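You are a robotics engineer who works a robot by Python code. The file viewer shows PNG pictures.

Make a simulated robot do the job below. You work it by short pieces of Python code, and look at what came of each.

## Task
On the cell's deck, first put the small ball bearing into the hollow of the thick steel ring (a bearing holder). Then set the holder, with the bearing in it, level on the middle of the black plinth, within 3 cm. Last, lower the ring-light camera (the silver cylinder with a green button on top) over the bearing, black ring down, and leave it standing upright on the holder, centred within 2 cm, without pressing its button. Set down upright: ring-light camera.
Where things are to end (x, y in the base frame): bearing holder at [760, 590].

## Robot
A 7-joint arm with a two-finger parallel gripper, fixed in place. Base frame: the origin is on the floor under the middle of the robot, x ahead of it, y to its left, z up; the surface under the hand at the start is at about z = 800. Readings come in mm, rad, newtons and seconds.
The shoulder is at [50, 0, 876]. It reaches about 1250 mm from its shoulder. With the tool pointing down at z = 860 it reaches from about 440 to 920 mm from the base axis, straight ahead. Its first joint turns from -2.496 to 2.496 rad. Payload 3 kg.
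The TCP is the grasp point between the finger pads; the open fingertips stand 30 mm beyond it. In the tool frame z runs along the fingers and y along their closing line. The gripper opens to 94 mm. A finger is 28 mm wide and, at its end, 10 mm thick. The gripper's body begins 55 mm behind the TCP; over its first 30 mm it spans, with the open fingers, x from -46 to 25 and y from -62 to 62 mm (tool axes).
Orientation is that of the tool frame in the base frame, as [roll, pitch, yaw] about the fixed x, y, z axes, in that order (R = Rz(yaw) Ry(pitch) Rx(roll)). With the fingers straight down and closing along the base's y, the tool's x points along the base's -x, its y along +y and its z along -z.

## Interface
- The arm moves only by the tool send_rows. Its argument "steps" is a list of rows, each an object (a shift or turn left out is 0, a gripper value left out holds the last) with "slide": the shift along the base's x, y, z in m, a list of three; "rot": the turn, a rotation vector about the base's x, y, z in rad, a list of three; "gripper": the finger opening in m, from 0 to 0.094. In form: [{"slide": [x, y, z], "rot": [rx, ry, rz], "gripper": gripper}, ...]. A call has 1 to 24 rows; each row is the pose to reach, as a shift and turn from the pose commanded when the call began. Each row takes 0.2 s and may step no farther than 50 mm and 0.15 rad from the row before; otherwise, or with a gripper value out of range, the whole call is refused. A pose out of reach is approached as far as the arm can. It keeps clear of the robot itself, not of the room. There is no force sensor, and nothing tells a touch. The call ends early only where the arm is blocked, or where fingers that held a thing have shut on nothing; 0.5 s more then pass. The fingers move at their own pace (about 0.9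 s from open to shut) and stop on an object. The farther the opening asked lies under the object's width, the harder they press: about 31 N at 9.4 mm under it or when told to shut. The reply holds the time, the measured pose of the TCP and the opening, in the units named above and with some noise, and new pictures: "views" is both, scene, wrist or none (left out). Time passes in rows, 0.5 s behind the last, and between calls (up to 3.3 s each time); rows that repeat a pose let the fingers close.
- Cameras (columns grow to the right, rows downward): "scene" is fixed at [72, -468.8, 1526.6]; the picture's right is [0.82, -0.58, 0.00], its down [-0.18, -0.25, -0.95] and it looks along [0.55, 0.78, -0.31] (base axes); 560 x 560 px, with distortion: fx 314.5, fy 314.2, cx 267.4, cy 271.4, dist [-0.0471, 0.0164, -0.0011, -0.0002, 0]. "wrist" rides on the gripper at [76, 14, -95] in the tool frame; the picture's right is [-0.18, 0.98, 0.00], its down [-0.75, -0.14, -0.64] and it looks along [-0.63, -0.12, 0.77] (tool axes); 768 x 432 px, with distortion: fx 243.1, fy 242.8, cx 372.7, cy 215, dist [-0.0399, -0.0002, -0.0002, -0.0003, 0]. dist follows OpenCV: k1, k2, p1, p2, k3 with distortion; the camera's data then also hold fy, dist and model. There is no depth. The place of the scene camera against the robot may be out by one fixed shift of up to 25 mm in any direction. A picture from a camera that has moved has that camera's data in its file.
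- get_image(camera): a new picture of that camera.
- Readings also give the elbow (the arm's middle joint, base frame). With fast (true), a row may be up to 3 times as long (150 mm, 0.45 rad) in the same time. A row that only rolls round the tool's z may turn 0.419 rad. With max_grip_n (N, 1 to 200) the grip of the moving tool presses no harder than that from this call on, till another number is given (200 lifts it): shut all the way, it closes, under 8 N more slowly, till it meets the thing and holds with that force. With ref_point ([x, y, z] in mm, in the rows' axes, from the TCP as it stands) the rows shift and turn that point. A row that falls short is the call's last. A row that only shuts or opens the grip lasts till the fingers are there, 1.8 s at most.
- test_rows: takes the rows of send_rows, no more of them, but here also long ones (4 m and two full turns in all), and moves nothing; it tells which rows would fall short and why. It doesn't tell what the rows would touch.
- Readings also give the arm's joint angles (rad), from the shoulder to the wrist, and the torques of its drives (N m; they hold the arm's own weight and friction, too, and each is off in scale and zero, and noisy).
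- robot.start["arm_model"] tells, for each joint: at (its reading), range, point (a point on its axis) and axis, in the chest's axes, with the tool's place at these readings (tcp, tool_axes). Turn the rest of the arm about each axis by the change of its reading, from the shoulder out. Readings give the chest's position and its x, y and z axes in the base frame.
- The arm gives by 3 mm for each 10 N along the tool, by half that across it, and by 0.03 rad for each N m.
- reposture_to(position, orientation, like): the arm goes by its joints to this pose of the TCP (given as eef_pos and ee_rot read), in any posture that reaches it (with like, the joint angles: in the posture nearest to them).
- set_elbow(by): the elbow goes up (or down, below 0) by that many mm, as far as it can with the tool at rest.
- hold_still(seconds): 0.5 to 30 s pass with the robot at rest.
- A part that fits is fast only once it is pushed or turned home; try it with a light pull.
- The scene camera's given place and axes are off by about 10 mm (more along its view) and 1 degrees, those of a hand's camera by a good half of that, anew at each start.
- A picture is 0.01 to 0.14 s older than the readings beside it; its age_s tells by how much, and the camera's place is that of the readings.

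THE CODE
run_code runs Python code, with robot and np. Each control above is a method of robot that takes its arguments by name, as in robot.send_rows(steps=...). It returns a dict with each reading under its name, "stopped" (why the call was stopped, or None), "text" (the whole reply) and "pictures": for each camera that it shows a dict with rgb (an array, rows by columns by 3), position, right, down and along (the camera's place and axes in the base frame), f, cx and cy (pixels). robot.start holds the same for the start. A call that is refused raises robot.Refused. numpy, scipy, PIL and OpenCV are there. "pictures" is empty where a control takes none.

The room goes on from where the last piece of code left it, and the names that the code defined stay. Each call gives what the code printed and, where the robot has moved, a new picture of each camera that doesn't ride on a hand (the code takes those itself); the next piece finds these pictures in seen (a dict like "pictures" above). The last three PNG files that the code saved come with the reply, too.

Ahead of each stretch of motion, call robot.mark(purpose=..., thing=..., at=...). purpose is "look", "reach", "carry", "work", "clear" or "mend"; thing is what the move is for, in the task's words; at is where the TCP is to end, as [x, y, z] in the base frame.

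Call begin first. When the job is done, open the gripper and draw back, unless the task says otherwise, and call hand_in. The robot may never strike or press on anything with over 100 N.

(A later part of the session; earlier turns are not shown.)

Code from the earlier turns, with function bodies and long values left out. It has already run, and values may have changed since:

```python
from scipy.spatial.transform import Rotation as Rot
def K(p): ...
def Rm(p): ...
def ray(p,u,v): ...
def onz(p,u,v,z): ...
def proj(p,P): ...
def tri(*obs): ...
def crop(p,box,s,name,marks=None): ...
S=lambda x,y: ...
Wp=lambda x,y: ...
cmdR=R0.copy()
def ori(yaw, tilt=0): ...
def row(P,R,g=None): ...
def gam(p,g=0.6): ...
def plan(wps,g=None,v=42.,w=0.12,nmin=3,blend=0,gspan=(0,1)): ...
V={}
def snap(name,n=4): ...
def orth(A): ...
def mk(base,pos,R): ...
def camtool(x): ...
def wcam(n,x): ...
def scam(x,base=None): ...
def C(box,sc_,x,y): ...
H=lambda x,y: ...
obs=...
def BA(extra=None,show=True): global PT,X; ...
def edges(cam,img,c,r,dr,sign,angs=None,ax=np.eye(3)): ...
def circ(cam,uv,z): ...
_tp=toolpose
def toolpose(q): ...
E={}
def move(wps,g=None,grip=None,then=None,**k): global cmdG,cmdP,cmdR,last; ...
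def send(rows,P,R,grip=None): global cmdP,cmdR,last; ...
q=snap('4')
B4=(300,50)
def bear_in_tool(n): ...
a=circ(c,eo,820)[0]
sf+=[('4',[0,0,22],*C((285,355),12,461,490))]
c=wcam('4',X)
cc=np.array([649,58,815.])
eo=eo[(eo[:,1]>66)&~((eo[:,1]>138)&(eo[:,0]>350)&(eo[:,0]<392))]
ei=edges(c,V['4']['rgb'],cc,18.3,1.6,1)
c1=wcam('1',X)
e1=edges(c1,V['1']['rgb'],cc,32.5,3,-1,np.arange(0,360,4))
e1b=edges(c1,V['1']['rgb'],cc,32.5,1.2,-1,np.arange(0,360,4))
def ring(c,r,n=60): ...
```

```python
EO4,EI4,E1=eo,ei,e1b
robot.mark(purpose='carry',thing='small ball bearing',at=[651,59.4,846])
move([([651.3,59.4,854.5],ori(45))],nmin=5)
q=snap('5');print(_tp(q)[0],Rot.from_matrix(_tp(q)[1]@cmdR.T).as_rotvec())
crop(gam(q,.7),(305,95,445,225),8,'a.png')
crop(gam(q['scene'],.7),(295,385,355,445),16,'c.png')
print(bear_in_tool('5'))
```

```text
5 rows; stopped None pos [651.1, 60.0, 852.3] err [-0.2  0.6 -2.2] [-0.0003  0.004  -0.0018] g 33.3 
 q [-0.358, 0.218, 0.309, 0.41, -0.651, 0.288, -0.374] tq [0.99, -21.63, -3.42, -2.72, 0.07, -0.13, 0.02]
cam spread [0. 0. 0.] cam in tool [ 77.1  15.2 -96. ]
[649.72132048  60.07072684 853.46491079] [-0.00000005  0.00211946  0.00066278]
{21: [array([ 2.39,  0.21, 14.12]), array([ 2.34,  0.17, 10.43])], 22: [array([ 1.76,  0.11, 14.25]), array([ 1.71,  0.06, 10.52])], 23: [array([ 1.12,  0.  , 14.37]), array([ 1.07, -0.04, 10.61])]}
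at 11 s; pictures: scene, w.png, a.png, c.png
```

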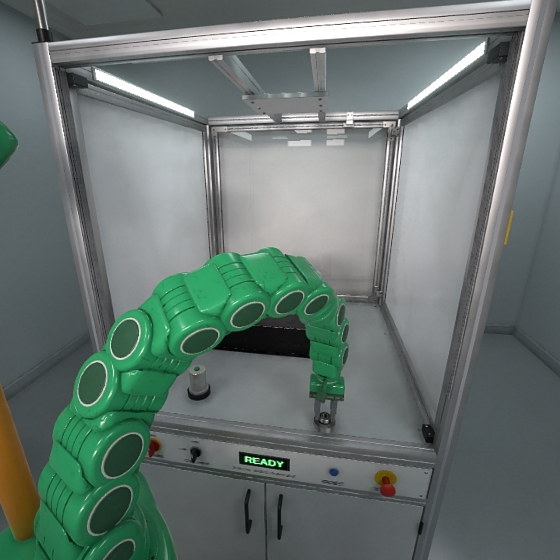

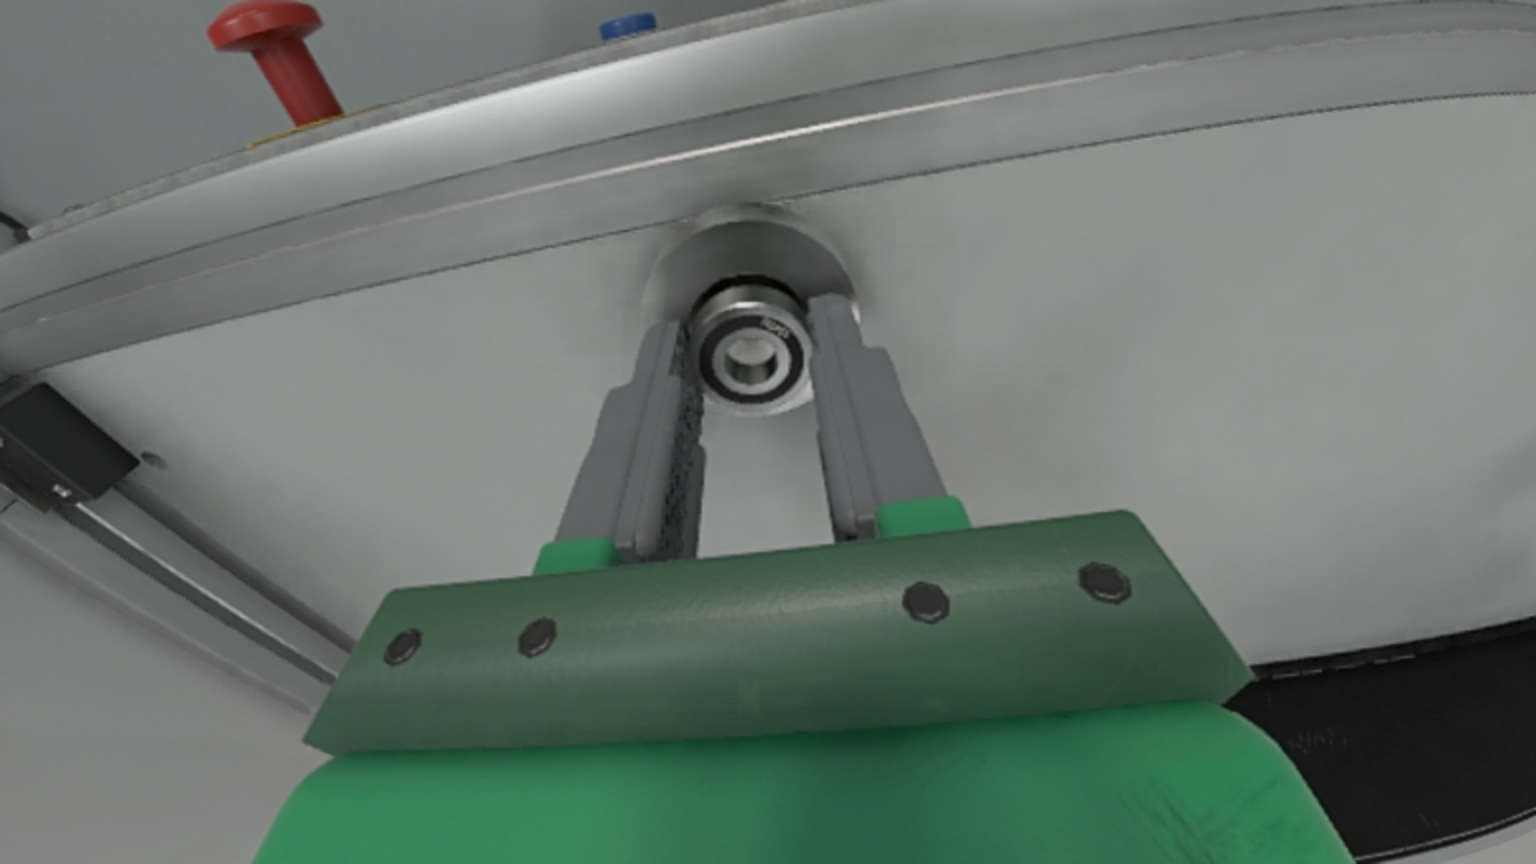

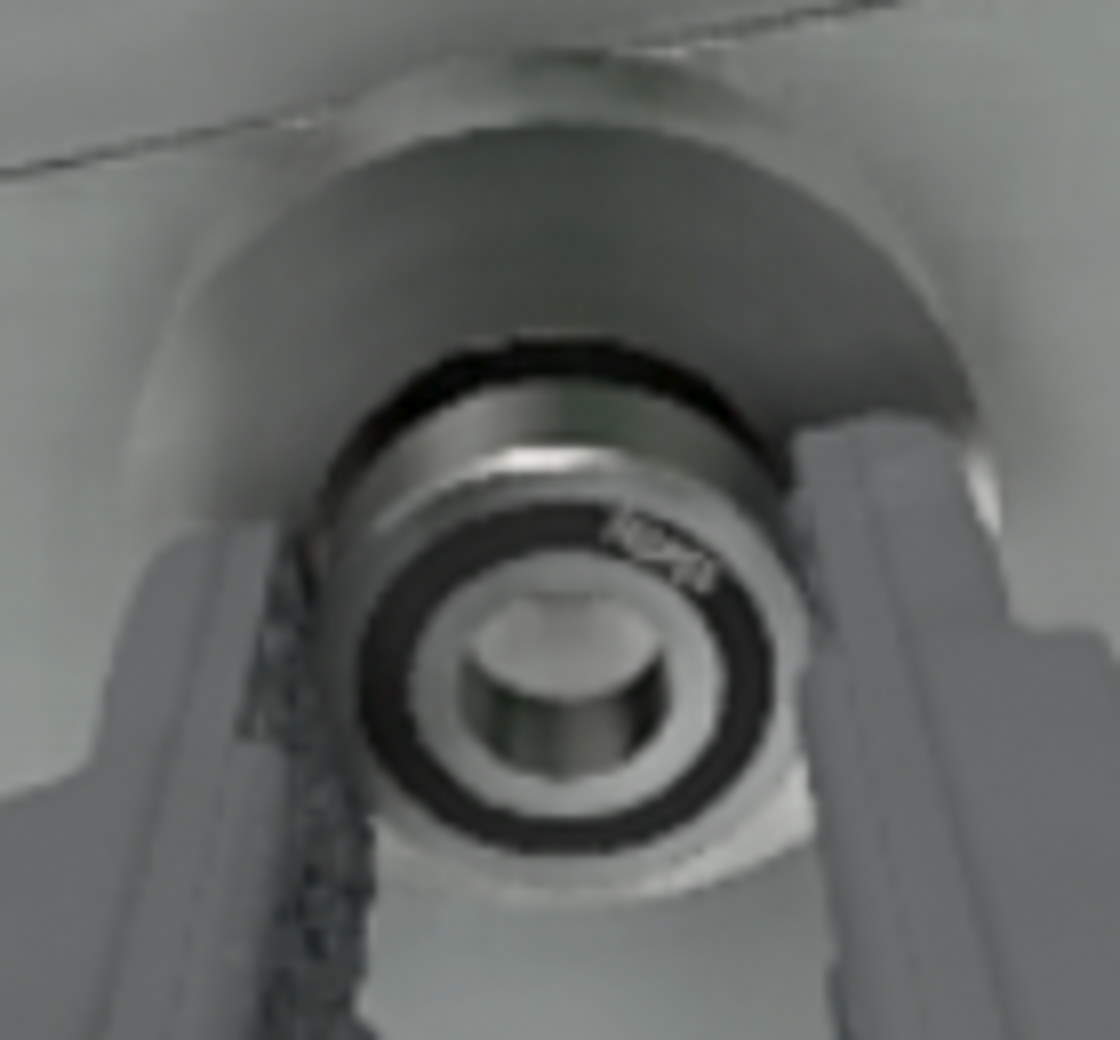

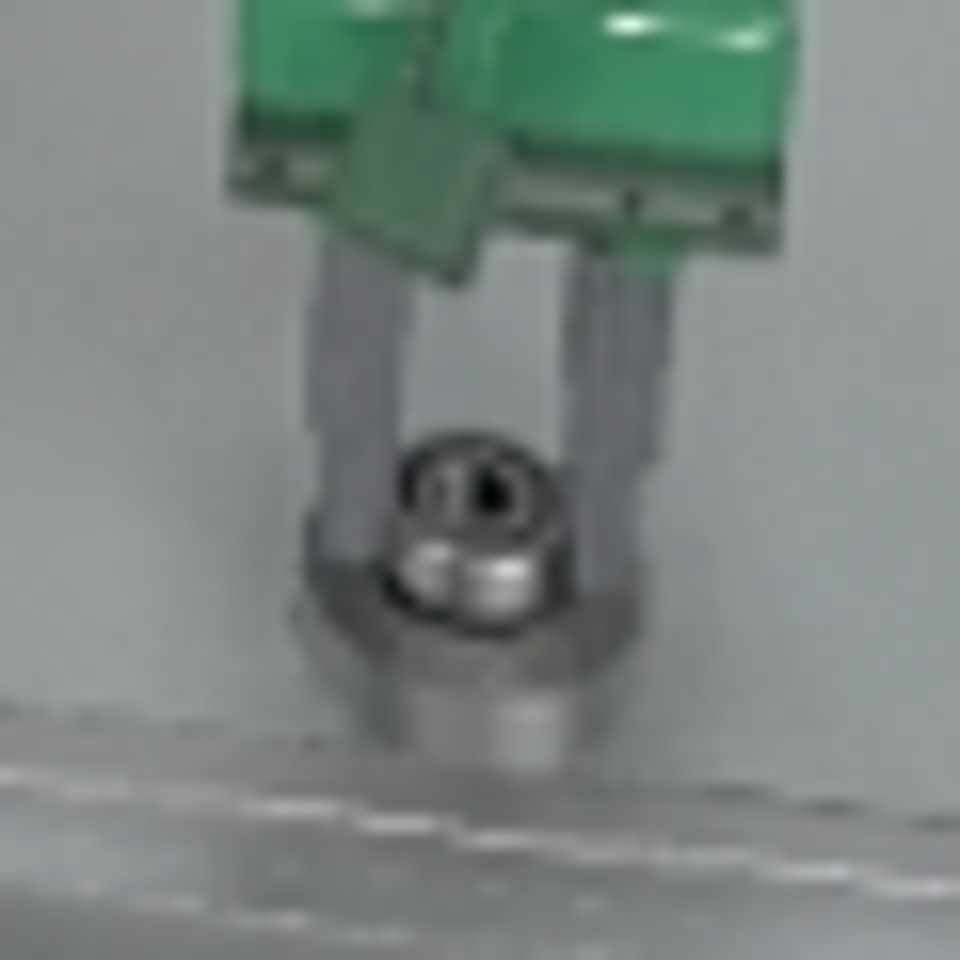

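```python
ct=camtool(X);img=V['5']['rgb'];cc=[1.7,0,37.5]
eo=np.r_[edges(ct,img,cc,32.2,2,1,np.arange(-66,66,3)),edges(ct,img,cc,32.2,2,-1,np.arange(150,190,3))]
ei=edges(ct,img,cc,18,1.5,1,np.arange(-50,58,4))
eb=edges(ct,img,[1.7,0,33],17.3,1.5,-1,np.arange(-50,58,4))
for z in (35,36,37,38,39,40): print(z,circ(ct,eo,z)[0].round(2),circ(ct,ei,z)[0].round(2), 'inner r about outer centre',np.median([np.linalg.norm(onz(ct,*e,z)[:2]-circ(ct,eo,z)[0][:2]) for e in ei]).round(2))
for z in (31,32,33):print('bearing bottom',z,circ(ct,eb,z)[0].round(2),np.median([np.linalg.norm(onz(ct,*e,z)[:2]-[1.73,.08]) for e in eb]).round(2))
for z in (95,96,97,98,99): print('v4',z,circ(ct,EO4,z)[0].round(2),circ(ct,EI4,z)[0].round(2))
for n in '12':
    t=toolpose(V[n])[0];print(n,t.round(1),[(dz,circ(ct,E[n][0],t[2]-811+dz)[0].round(2),circ(ct,E[n][1],t[2]-811+dz)[0][2].round(2)) for dz in(-1,0,1)])
crop(gam(V['5'],.7),(305,95,445,225),8,'a.png',np.r_[eo,ei,eb])
```

```text
35 [ 3.84  0.21 31.2 ] [ 3.39 -0.21 17.91] inner r about outer centre 17.49
36 [ 3.28  0.11 31.45] [ 2.83 -0.3  18.05] inner r about outer centre 17.63
37 [ 2.73  0.02 31.71] [ 2.28 -0.4  18.2 ] inner r about outer centre 17.77
38 [ 2.18 -0.07 31.96] [ 1.72 -0.5  18.34] inner r about outer centre 17.91
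39 [ 1.63 -0.17 32.21] [ 1.17 -0.59 18.48] inner r about outer centre 18.05
40 [ 1.08 -0.26 32.46] [ 0.61 -0.69 18.63] inner r about outer centre 18.19
bearing bottom 31 [ 2.84  0.27 17.04] 18.01
bearing bottom 32 [ 2.26  0.18 17.18] 17.61
bearing bottom 33 [ 1.68  0.08 17.32] 17.27
v4 95 [17.2  -7.67 31.75] [17.54 -7.49 17.64]
v4 96 [16.9  -7.77 31.92] [17.24 -7.6  17.73]
v4 97 [16.6  -7.88 32.09] [16.94 -7.7  17.83]
v4 98 [16.3  -7.98 32.27] [16.64 -7.81 17.93]
v4 99 [16.   -8.09 32.44] [16.34 -7.91 18.02]
1 [722.3 253.3 943.6] [(-1, array([-16.22,   6.34,  14.15]), np.float64(10.49)), (0, array([-16.63,   6.32,  14.22]), np.float64(10.53)), (1, array([-17.03,   6.29,  14.28]), np.float64(10.58))]
2 [735.4 265.1 861.5] [(-1, array([ 0.57,  0.16, 14.23]), np.float64(10.45)), (0, array([ 0.06,  0.08, 14.34]), np.float64(10.53)), (1, array([-0.46, -0.  , 14.44]), np.float64(10.6))]
at 11 s; pictures: a.png
```

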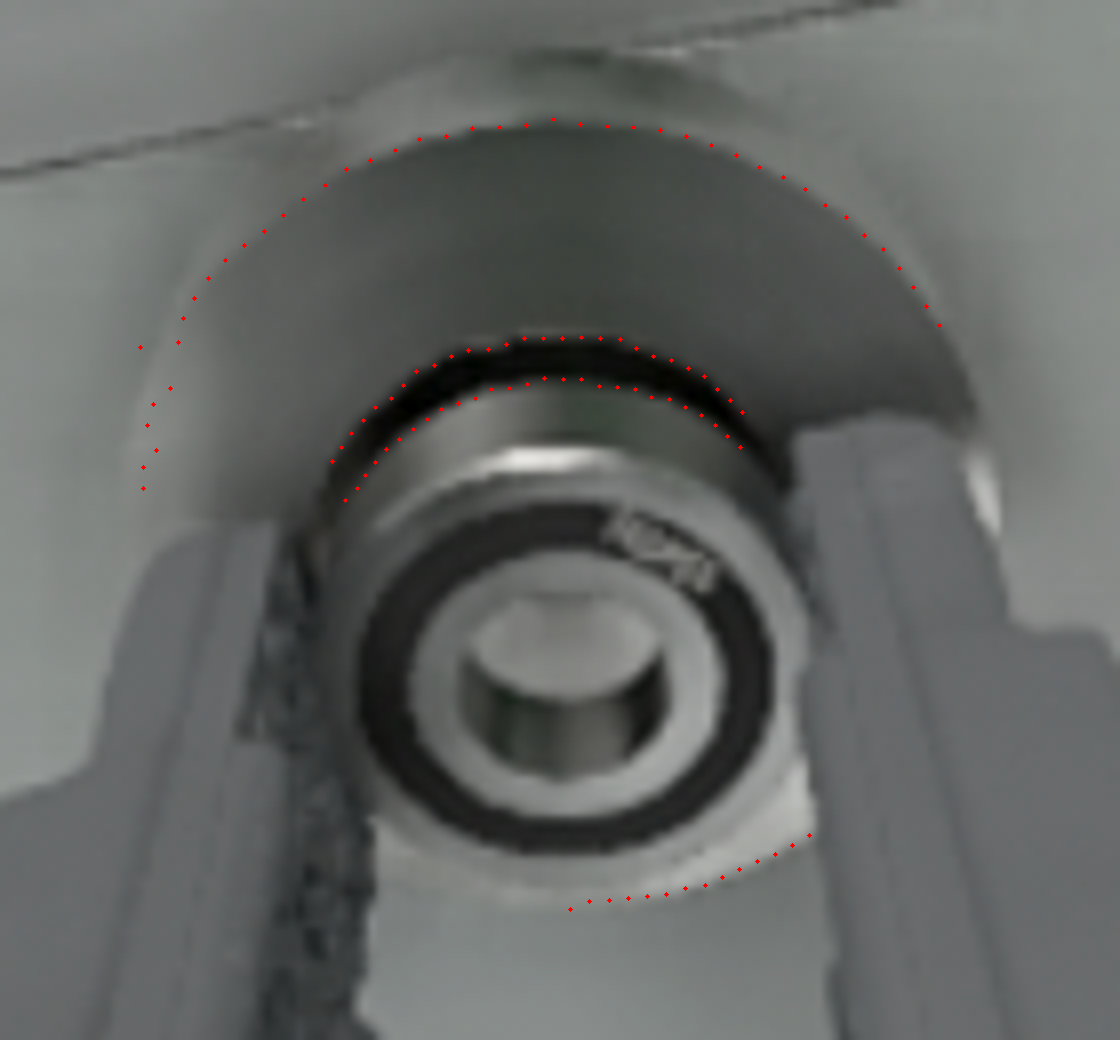

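```python
robot.mark(purpose='carry',thing='small ball bearing',at=[651.4,59.1,847])
move([([651.4,59.1,847.0],ori(45))],nmin=4)
q=snap('6');print(_tp(q)[0],Rot.from_matrix(_tp(q)[1]@cmdR.T).as_rotvec())
print(bear_in_tool('6'))
img=q['rgb'];cc=[1.7,0,31]
eo=edges(ct,img,cc,32.1,2,1,np.arange(-60,60,3))
for z in (29,30,31,32): print(z,circ(ct,eo,z)[0].round(2),np.median([np.linalg.norm(onz(ct,*e,z)[:2]-[1.73,.08]) for e in eo]).round(2))
crop(gam(q,.7),(305,95,445,225),8,'a.png',eo)
crop(gam(q['scene'],.7),(295,385,355,445),16,'c.png')
```

```text
4 rows; stopped None pos [652.6, 59.6, 848.1] err [1.2 0.5 1.1] [-0.0025 -0.0011 -0.0028] g 33.3 
 q [-0.354, 0.22, 0.307, 0.412, -0.653, 0.283, -0.374] tq [1.97, -9.15, -1.77, -0.53, -0.29, 1.15, 0.07]
cam spread [0. 0. 0.] cam in tool [ 78.1  15.  -94.8]
[650.69136186  58.93531808 848.01868775] [ 0.00022157 -0.00170437 -0.00178527]
{21: [array([ 2.39,  0.21, 14.13]), array([ 2.35,  0.18, 10.44])], 22: [array([ 1.76,  0.11, 14.25]), array([ 1.71,  0.07, 10.53])], 23: [array([ 1.12,  0.  , 14.38]), array([ 1.08, -0.03, 10.62])]}
29 [ 5.36  1.44 30.62] 33.98
30 [ 4.8   1.35 30.88] 33.7
31 [ 4.23  1.26 31.14] 33.42
32 [ 3.66  1.17 31.4 ] 33.14
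at 12 s; pictures: scene, w.png, a.png, c.png
```

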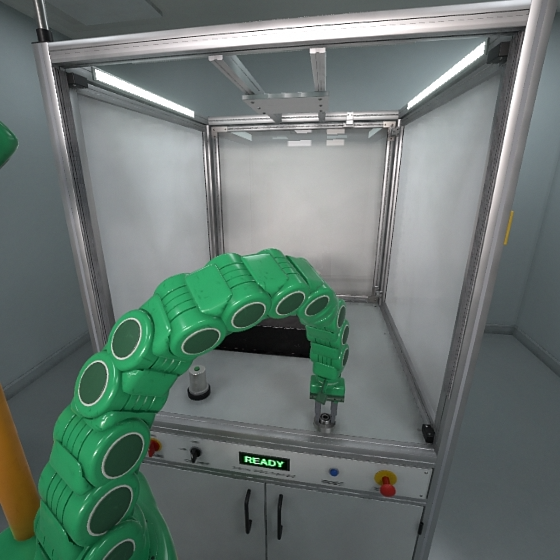

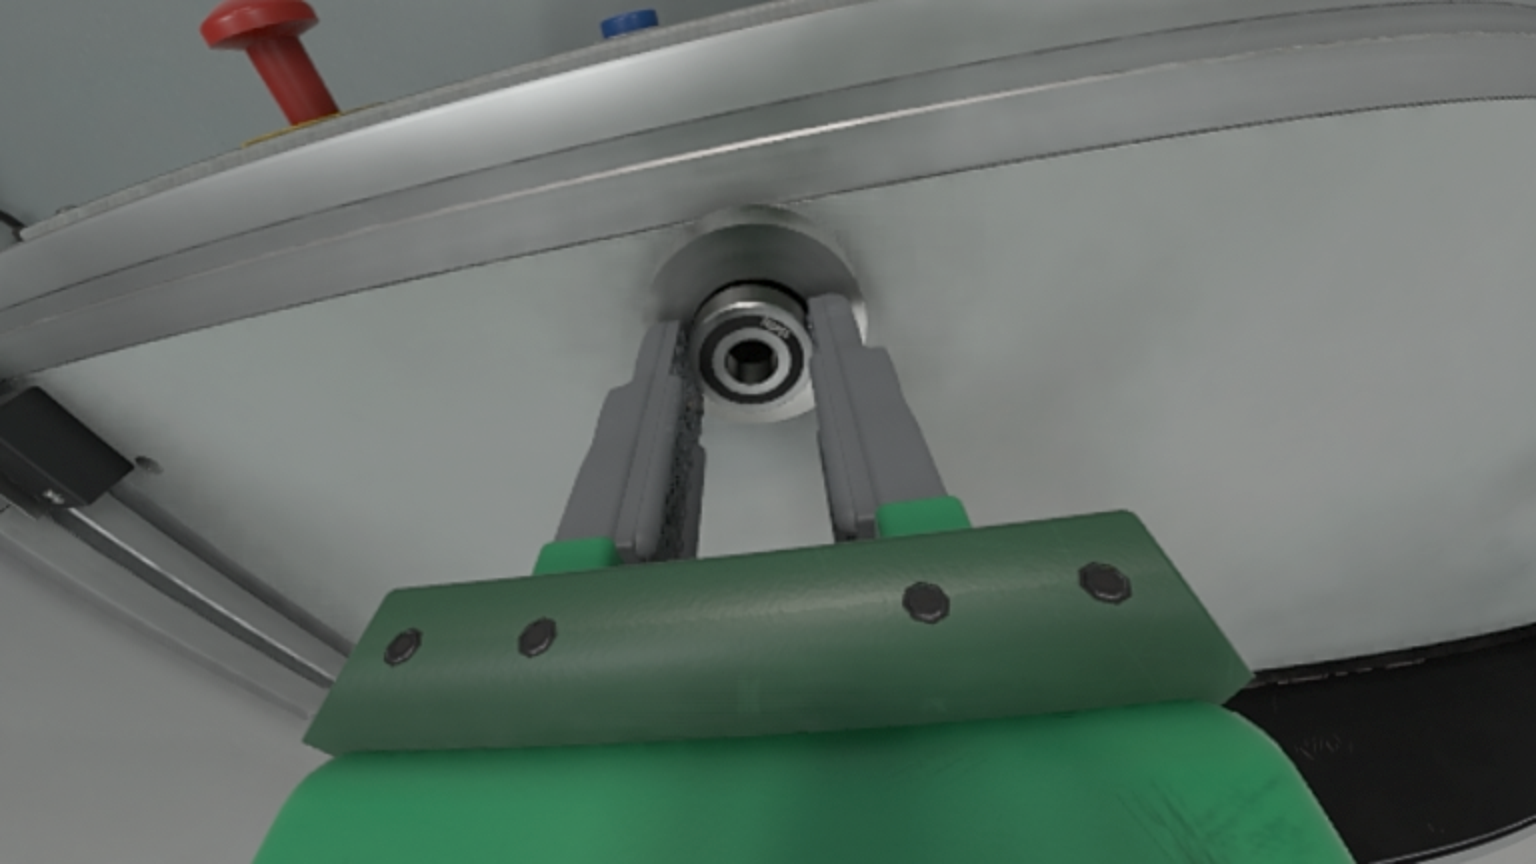

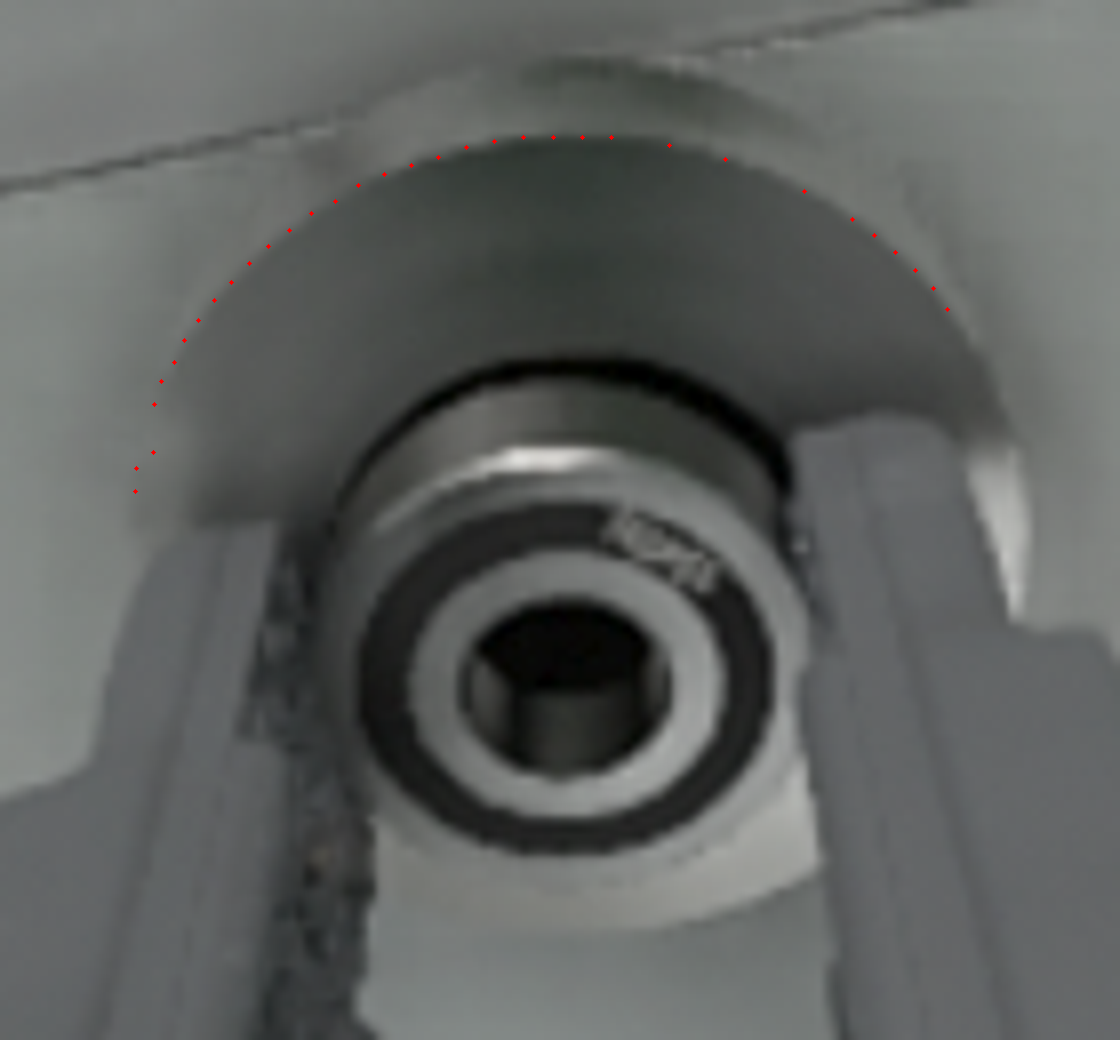

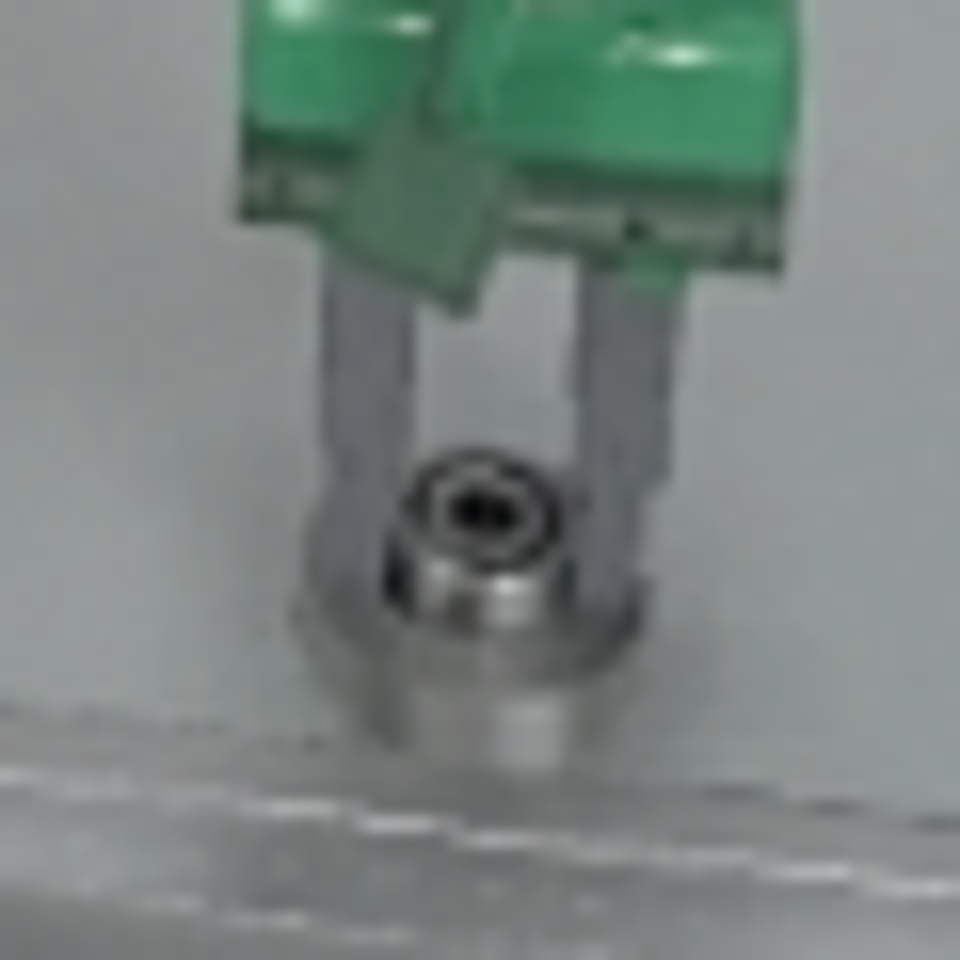

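```python
def hold_in_tool(n,cc,zs):
    img=V[n]['rgb']
    eo=np.r_[edges(ct,img,cc,32.1,2,1,np.arange(-48,70,3)),edges(ct,img,cc,32.1,2,-1,np.arange(148,200,3))]
    ei=edges(ct,img,cc,18,1.5,1,np.arange(-46,58,4))
    for z in zs: print(z,circ(ct,eo,z)[0].round(2),circ(ct,ei,z)[0].round(2), 'inner r about outer centre',np.median([np.linalg.norm(onz(ct,*e,z)[:2]-circ(ct,eo,z)[0][:2]) for e in ei]).round(2))
    crop(gam(V[n],.7),(305,95,445,225),8,'a.png',np.r_[eo,ei]);return eo,ei
eo,ei=hold_in_tool('6',[2.5,1,33],(32,33,34))
for e in ei:
    d=onz(ct,*e,33)[:2]-[1.73,.08];print(round(np.degrees(np.arctan2(d[1],d[0]))),np.linalg.norm(d).round(2),end=' | ')
```

```text
32 [ 3.52  1.23 31.58] [ 2.66  1.09 18.51] inner r about outer centre 17.81
33 [ 2.95  1.14 31.84] [ 2.09  1.   18.66] inner r about outer centre 17.96
34 [ 2.38  1.05 32.1 ] [ 1.51  0.91 18.81] inner r about outer centre 18.11
-42 18.21 | -38 18.35 | -34 18.38 | -30 18.46 | -26 18.49 | -22 18.68 | -19 18.7 | -15 18.88 | -11 19.01 | -7 19.03 | -3 19.1 | 1 19.01 | 5 18.87 | 9 18.88 | 12 18.83 | 16 18.98 | 20 19.18 | 24 19.37 | 27 19.55 | 31 19.48 | 35 19.61 | 39 19.57 | 42 19.49 | 46 19.55 | 50 19.55 | 54 19.65 |
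at 12 s; pictures: a.png
```

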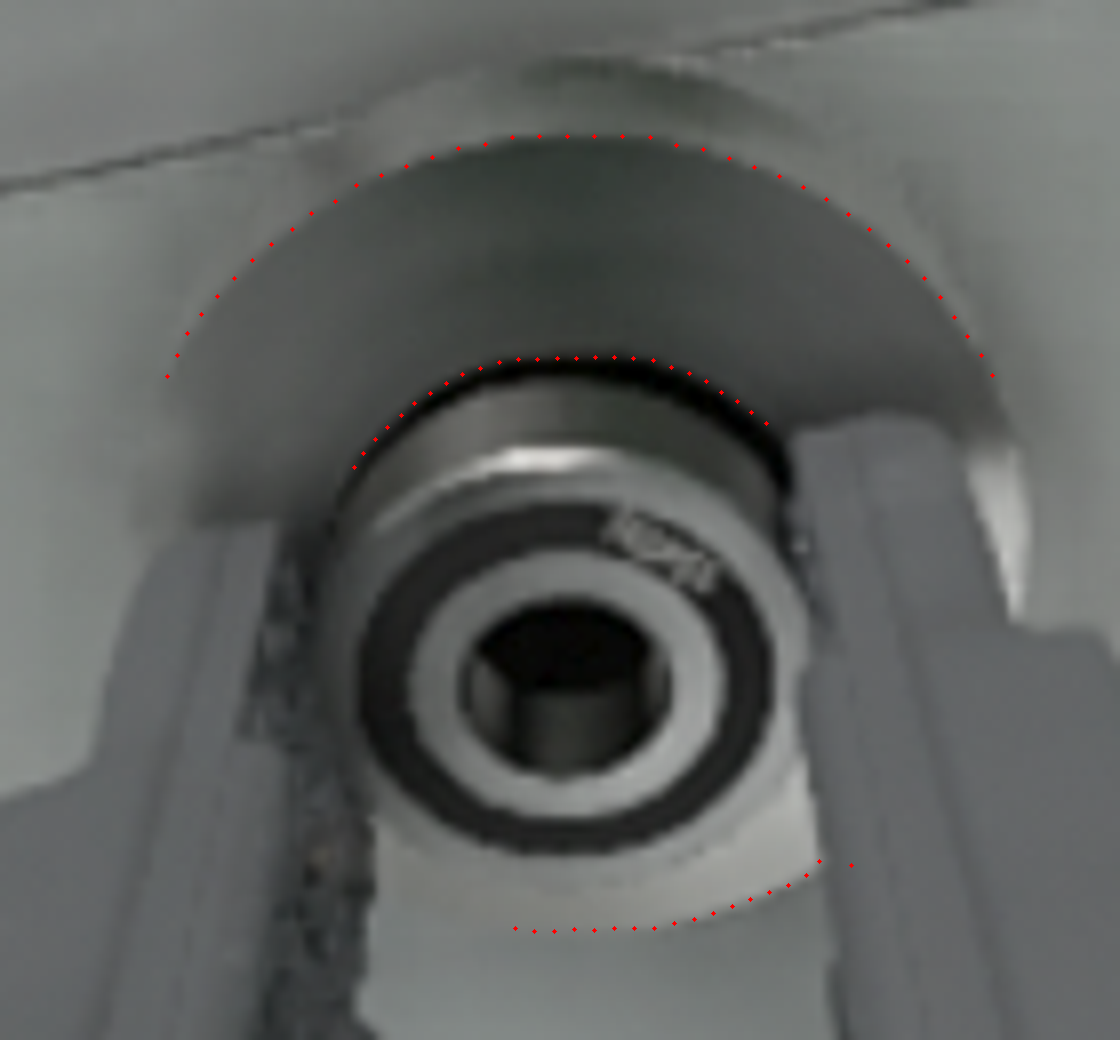

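```python
robot.mark(purpose='carry',thing='small ball bearing',at=[649.9,59,846.6])
R=ori(45)
send([row([650.8,59.05,847.4],R),row([650.2,59.0,847.4],R),row([649.9,59.0,847.1],R),row([649.9,59.0,846.6],R)],[649.9,59.0,846.6],R)
q=snap('7');print(_tp(q)[0],Rot.from_matrix(_tp(q)[1]@cmdR.T).as_rotvec())
print(bear_in_tool('7'))
eo,ei=hold_in_tool('7',[1.9,0.3,31.5],(30,31,32,33))
crop(gam(q['scene'],.7),(295,385,355,445),16,'c.png')
```

```text
4 rows; stopped None pos [652.5, 59.5, 848.1] err [2.6 0.5 1.5] [-0.0011 -0.0025 -0.0028] g 33.3 
 q [-0.353, 0.22, 0.307, 0.412, -0.653, 0.281, -0.37] tq [1.22, -9.07, -1.85, 5.74, 0.08, 1.8, 0.04]
cam spread [0. 0. 0.] cam in tool [ 77.8  16.4 -95.3]
[649.69473261  60.03518533 848.53451627] [ 0.00039245 -0.00339553 -0.00047701]
{21: [array([ 2.4 ,  0.21, 14.13]), array([ 2.35,  0.16, 10.43])], 22: [array([ 1.76,  0.11, 14.25]), array([ 1.71,  0.06, 10.53])], 23: [array([ 1.13,  0.  , 14.38]), array([ 1.08, -0.05, 10.62])]}
30 [ 4.41  1.42 31.19] [ 3.88  1.   17.9 ] inner r about outer centre 17.52
31 [ 3.84  1.33 31.45] [ 3.31  0.9  18.05] inner r about outer centre 17.67
32 [ 3.27  1.25 31.71] [ 2.73  0.81 18.2 ] inner r about outer centre 17.81
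33 [ 2.7   1.16 31.97] [ 2.16  0.72 18.35] inner r about outer centre 17.96
at 13 s; pictures: scene, w.png, a.png, c.png
```

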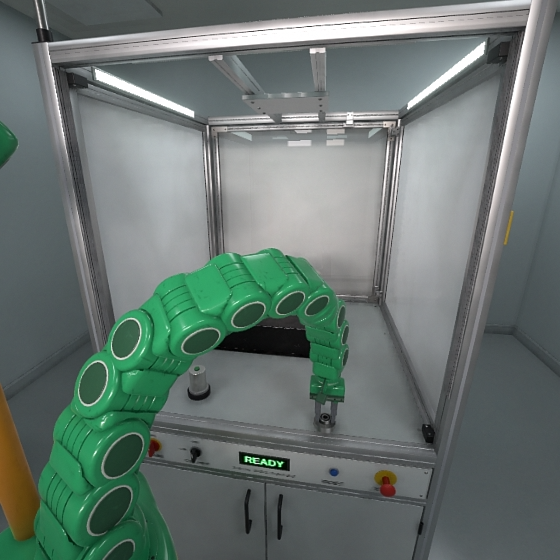

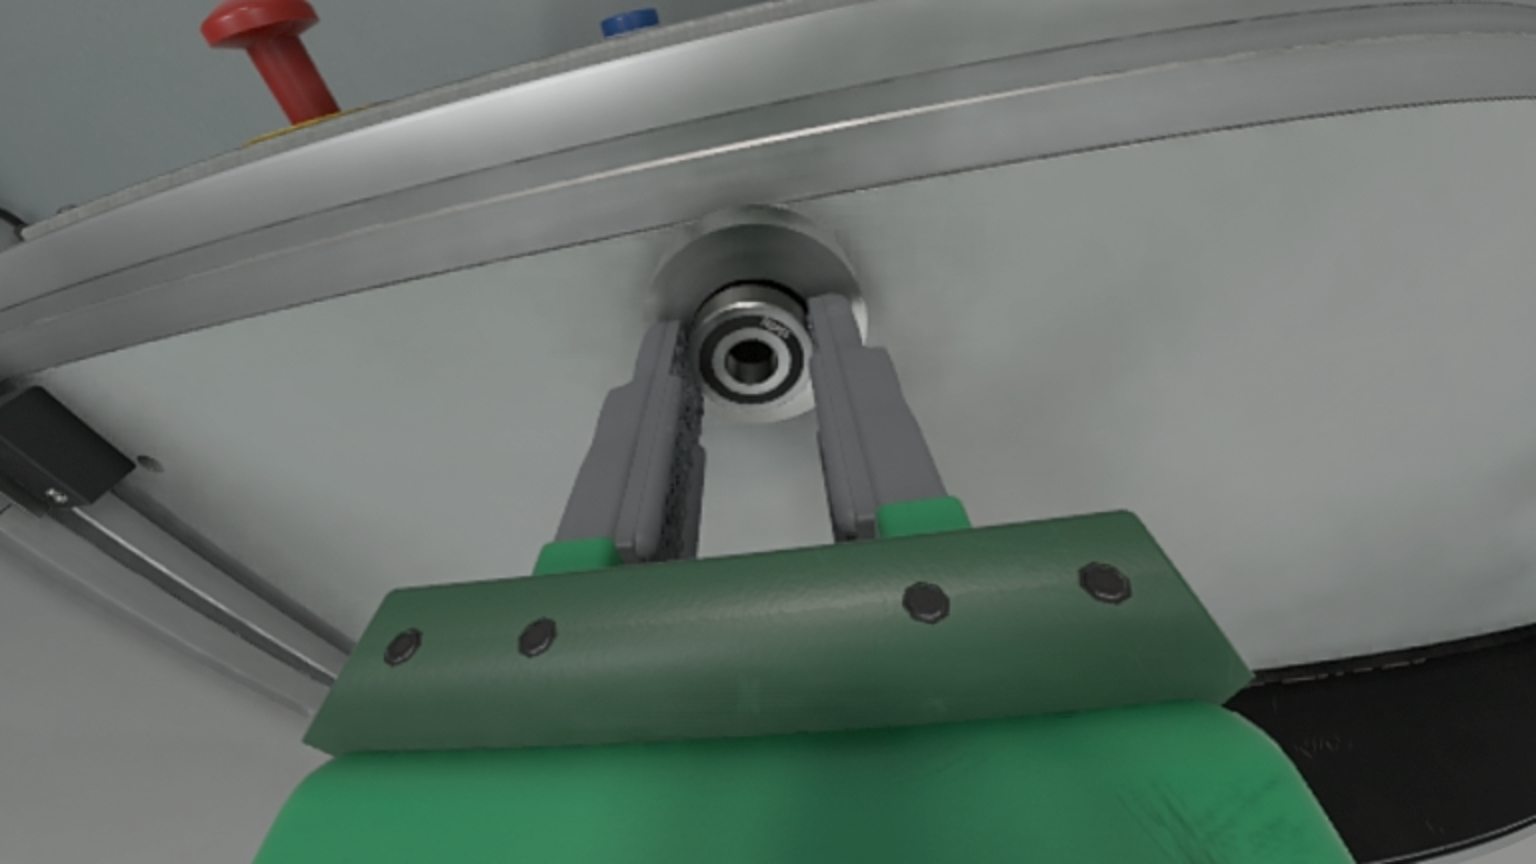

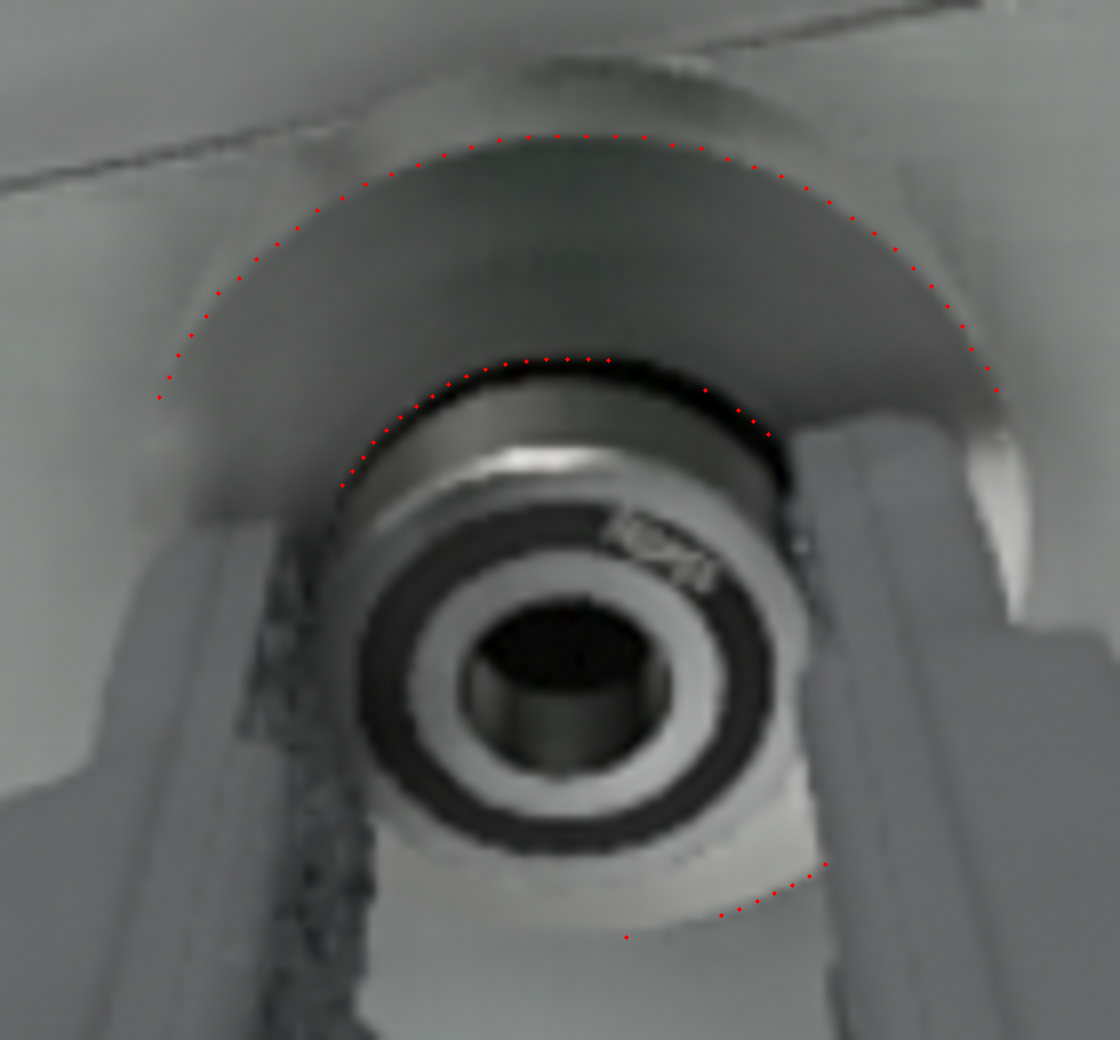

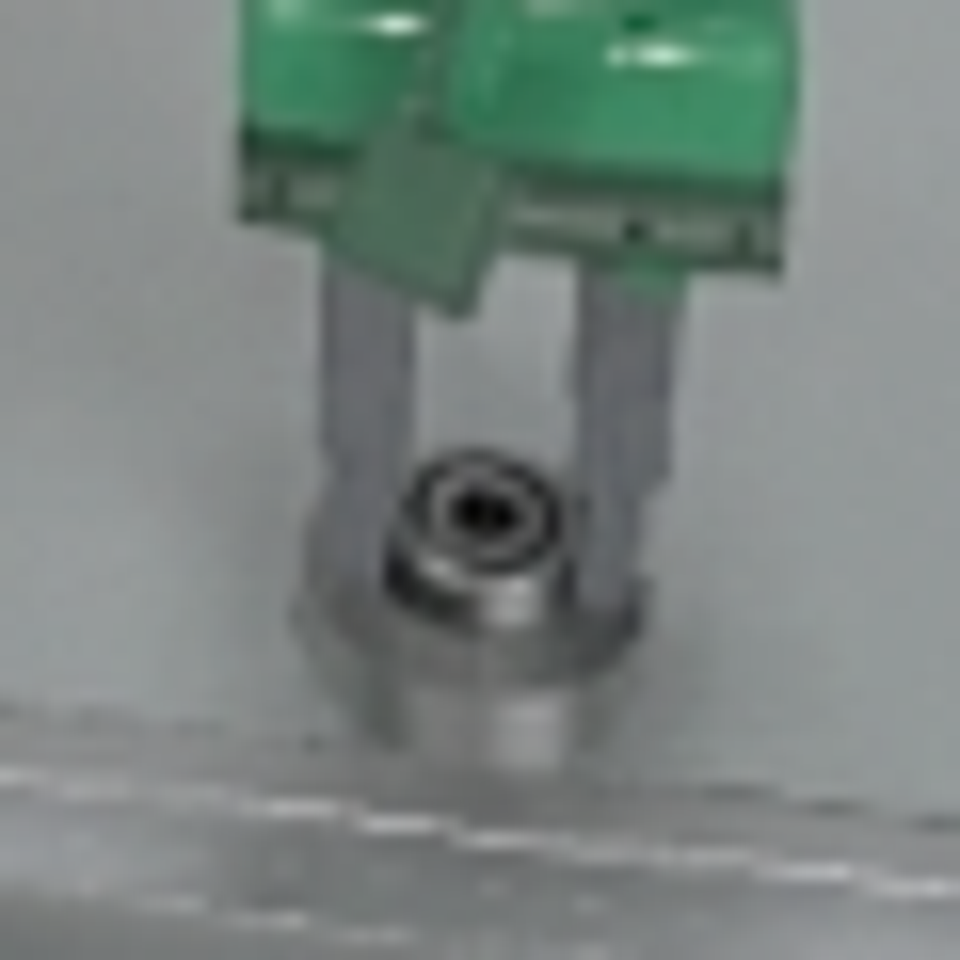

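```python
robot.mark(purpose='mend',thing='small ball bearing',at=[650.3,59.1,849.8])
send([row([650.2,59.1,848.6],R),row([650.3,59.1,849.8],R)],[650.3,59.1,849.8],R)
q=snap('8');print(_tp(q)[0],Rot.from_matrix(_tp(q)[1]@cmdR.T).as_rotvec())
eo,ei=hold_in_tool('8',[1.9,0.3,34],(33,34,35))
```

```text
2 rows; stopped None pos [650.0, 59.4, 848.5] err [-0.3  0.3 -1.3] [-0.0025 -0.0011 -0.0028] g 33.3 
 q [-0.353, 0.22, 0.305, 0.412, -0.653, 0.283, -0.372] tq [0.4, -17.9, -3.07, 0.17, 0.19, 0.63, 0.04]
cam spread [0. 0. 0.] cam in tool [ 76.1  13.1 -96. ]
[650.6161288   58.83765957 849.50162802] [-0.00133295 -0.00093486  0.0005604 ]
33 [ 2.13  0.79 31.77] [ 1.77  0.5  18.29] inner r about outer centre 17.93
34 [ 1.55  0.7  32.03] [ 1.19  0.4  18.44] inner r about outer centre 18.08
35 [ 0.98  0.62 32.29] [ 0.61  0.31 18.59] inner r about outer centre 18.23
at 13 s; pictures: scene, w.png, a.png
```

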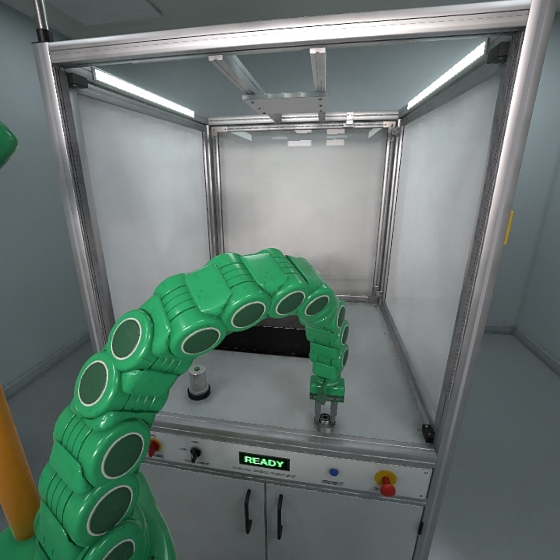

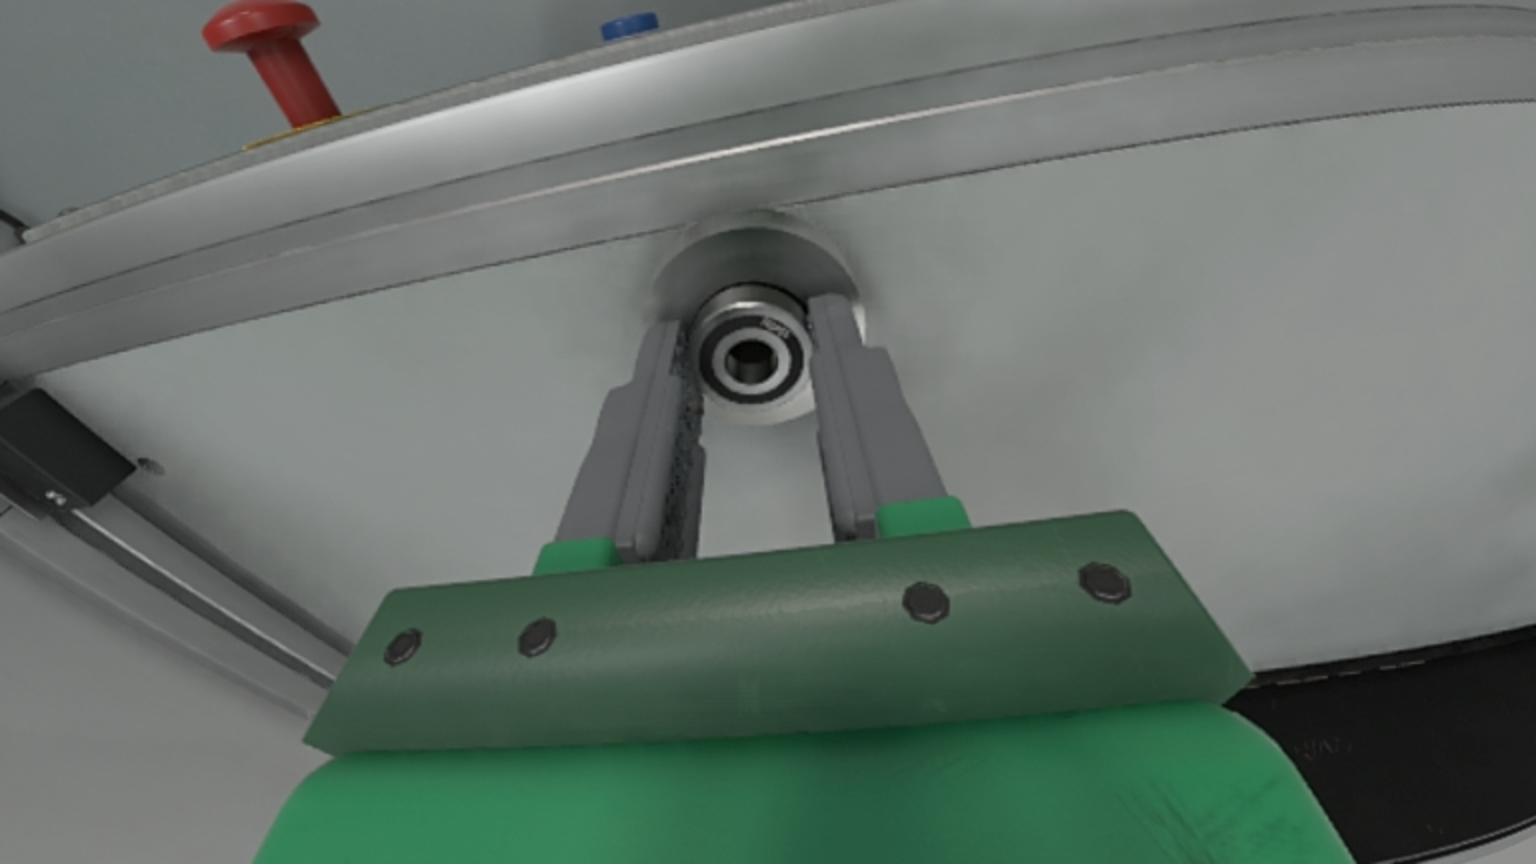

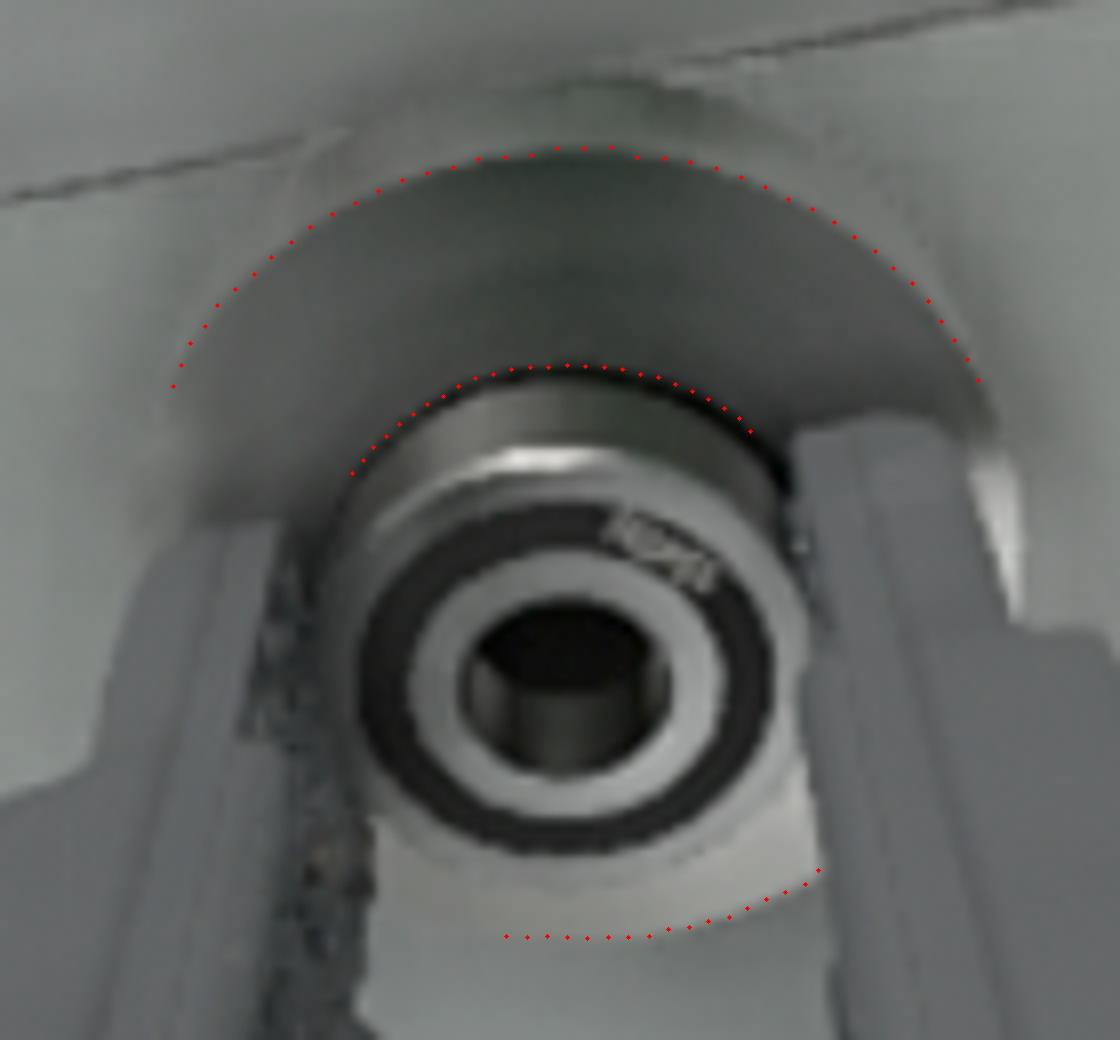

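```python
robot.mark(purpose='carry',thing='small ball bearing',at=[649.9,59.5,847])
send([row([650.1,59.3,849.9],R),row([649.9,59.5,849.7],R)],[649.9,59.5,849.7],R)
q=snap('9');print(_tp(q)[0],Rot.from_matrix(_tp(q)[1]@cmdR.T).as_rotvec())
eo,ei=hold_in_tool('9',[1.9,0.3,33],(32,33,34))
```

```text
2 rows; stopped None pos [649.5, 60.0, 848.9] err [-0.4  0.5 -0.8] [-0.0018  0.001  -0.0028] g 33.3 
 q [-0.353, 0.22, 0.305, 0.414, -0.651, 0.283, -0.368] tq [1.06, -21.69, -3.37, -2.1, 0.1, -0.1, 0.02]
cam spread [0. 0. 0.] cam in tool [ 75.5  15.1 -94.9]
[649.10013881  61.22156309 848.79510239] [-0.00020509  0.00150449  0.00019709]
32 [ 2.46 -1.1  31.6 ] [-1.09  0.14 21.54] inner r about outer centre 18.11
33 [ 1.89 -1.2  31.86] [-1.69  0.04 21.72] inner r about outer centre 18.26
34 [ 1.31 -1.31 32.12] [-2.3  -0.05 21.9 ] inner r about outer centre 18.4
at 14 s; pictures: scene, w.png, a.png
```

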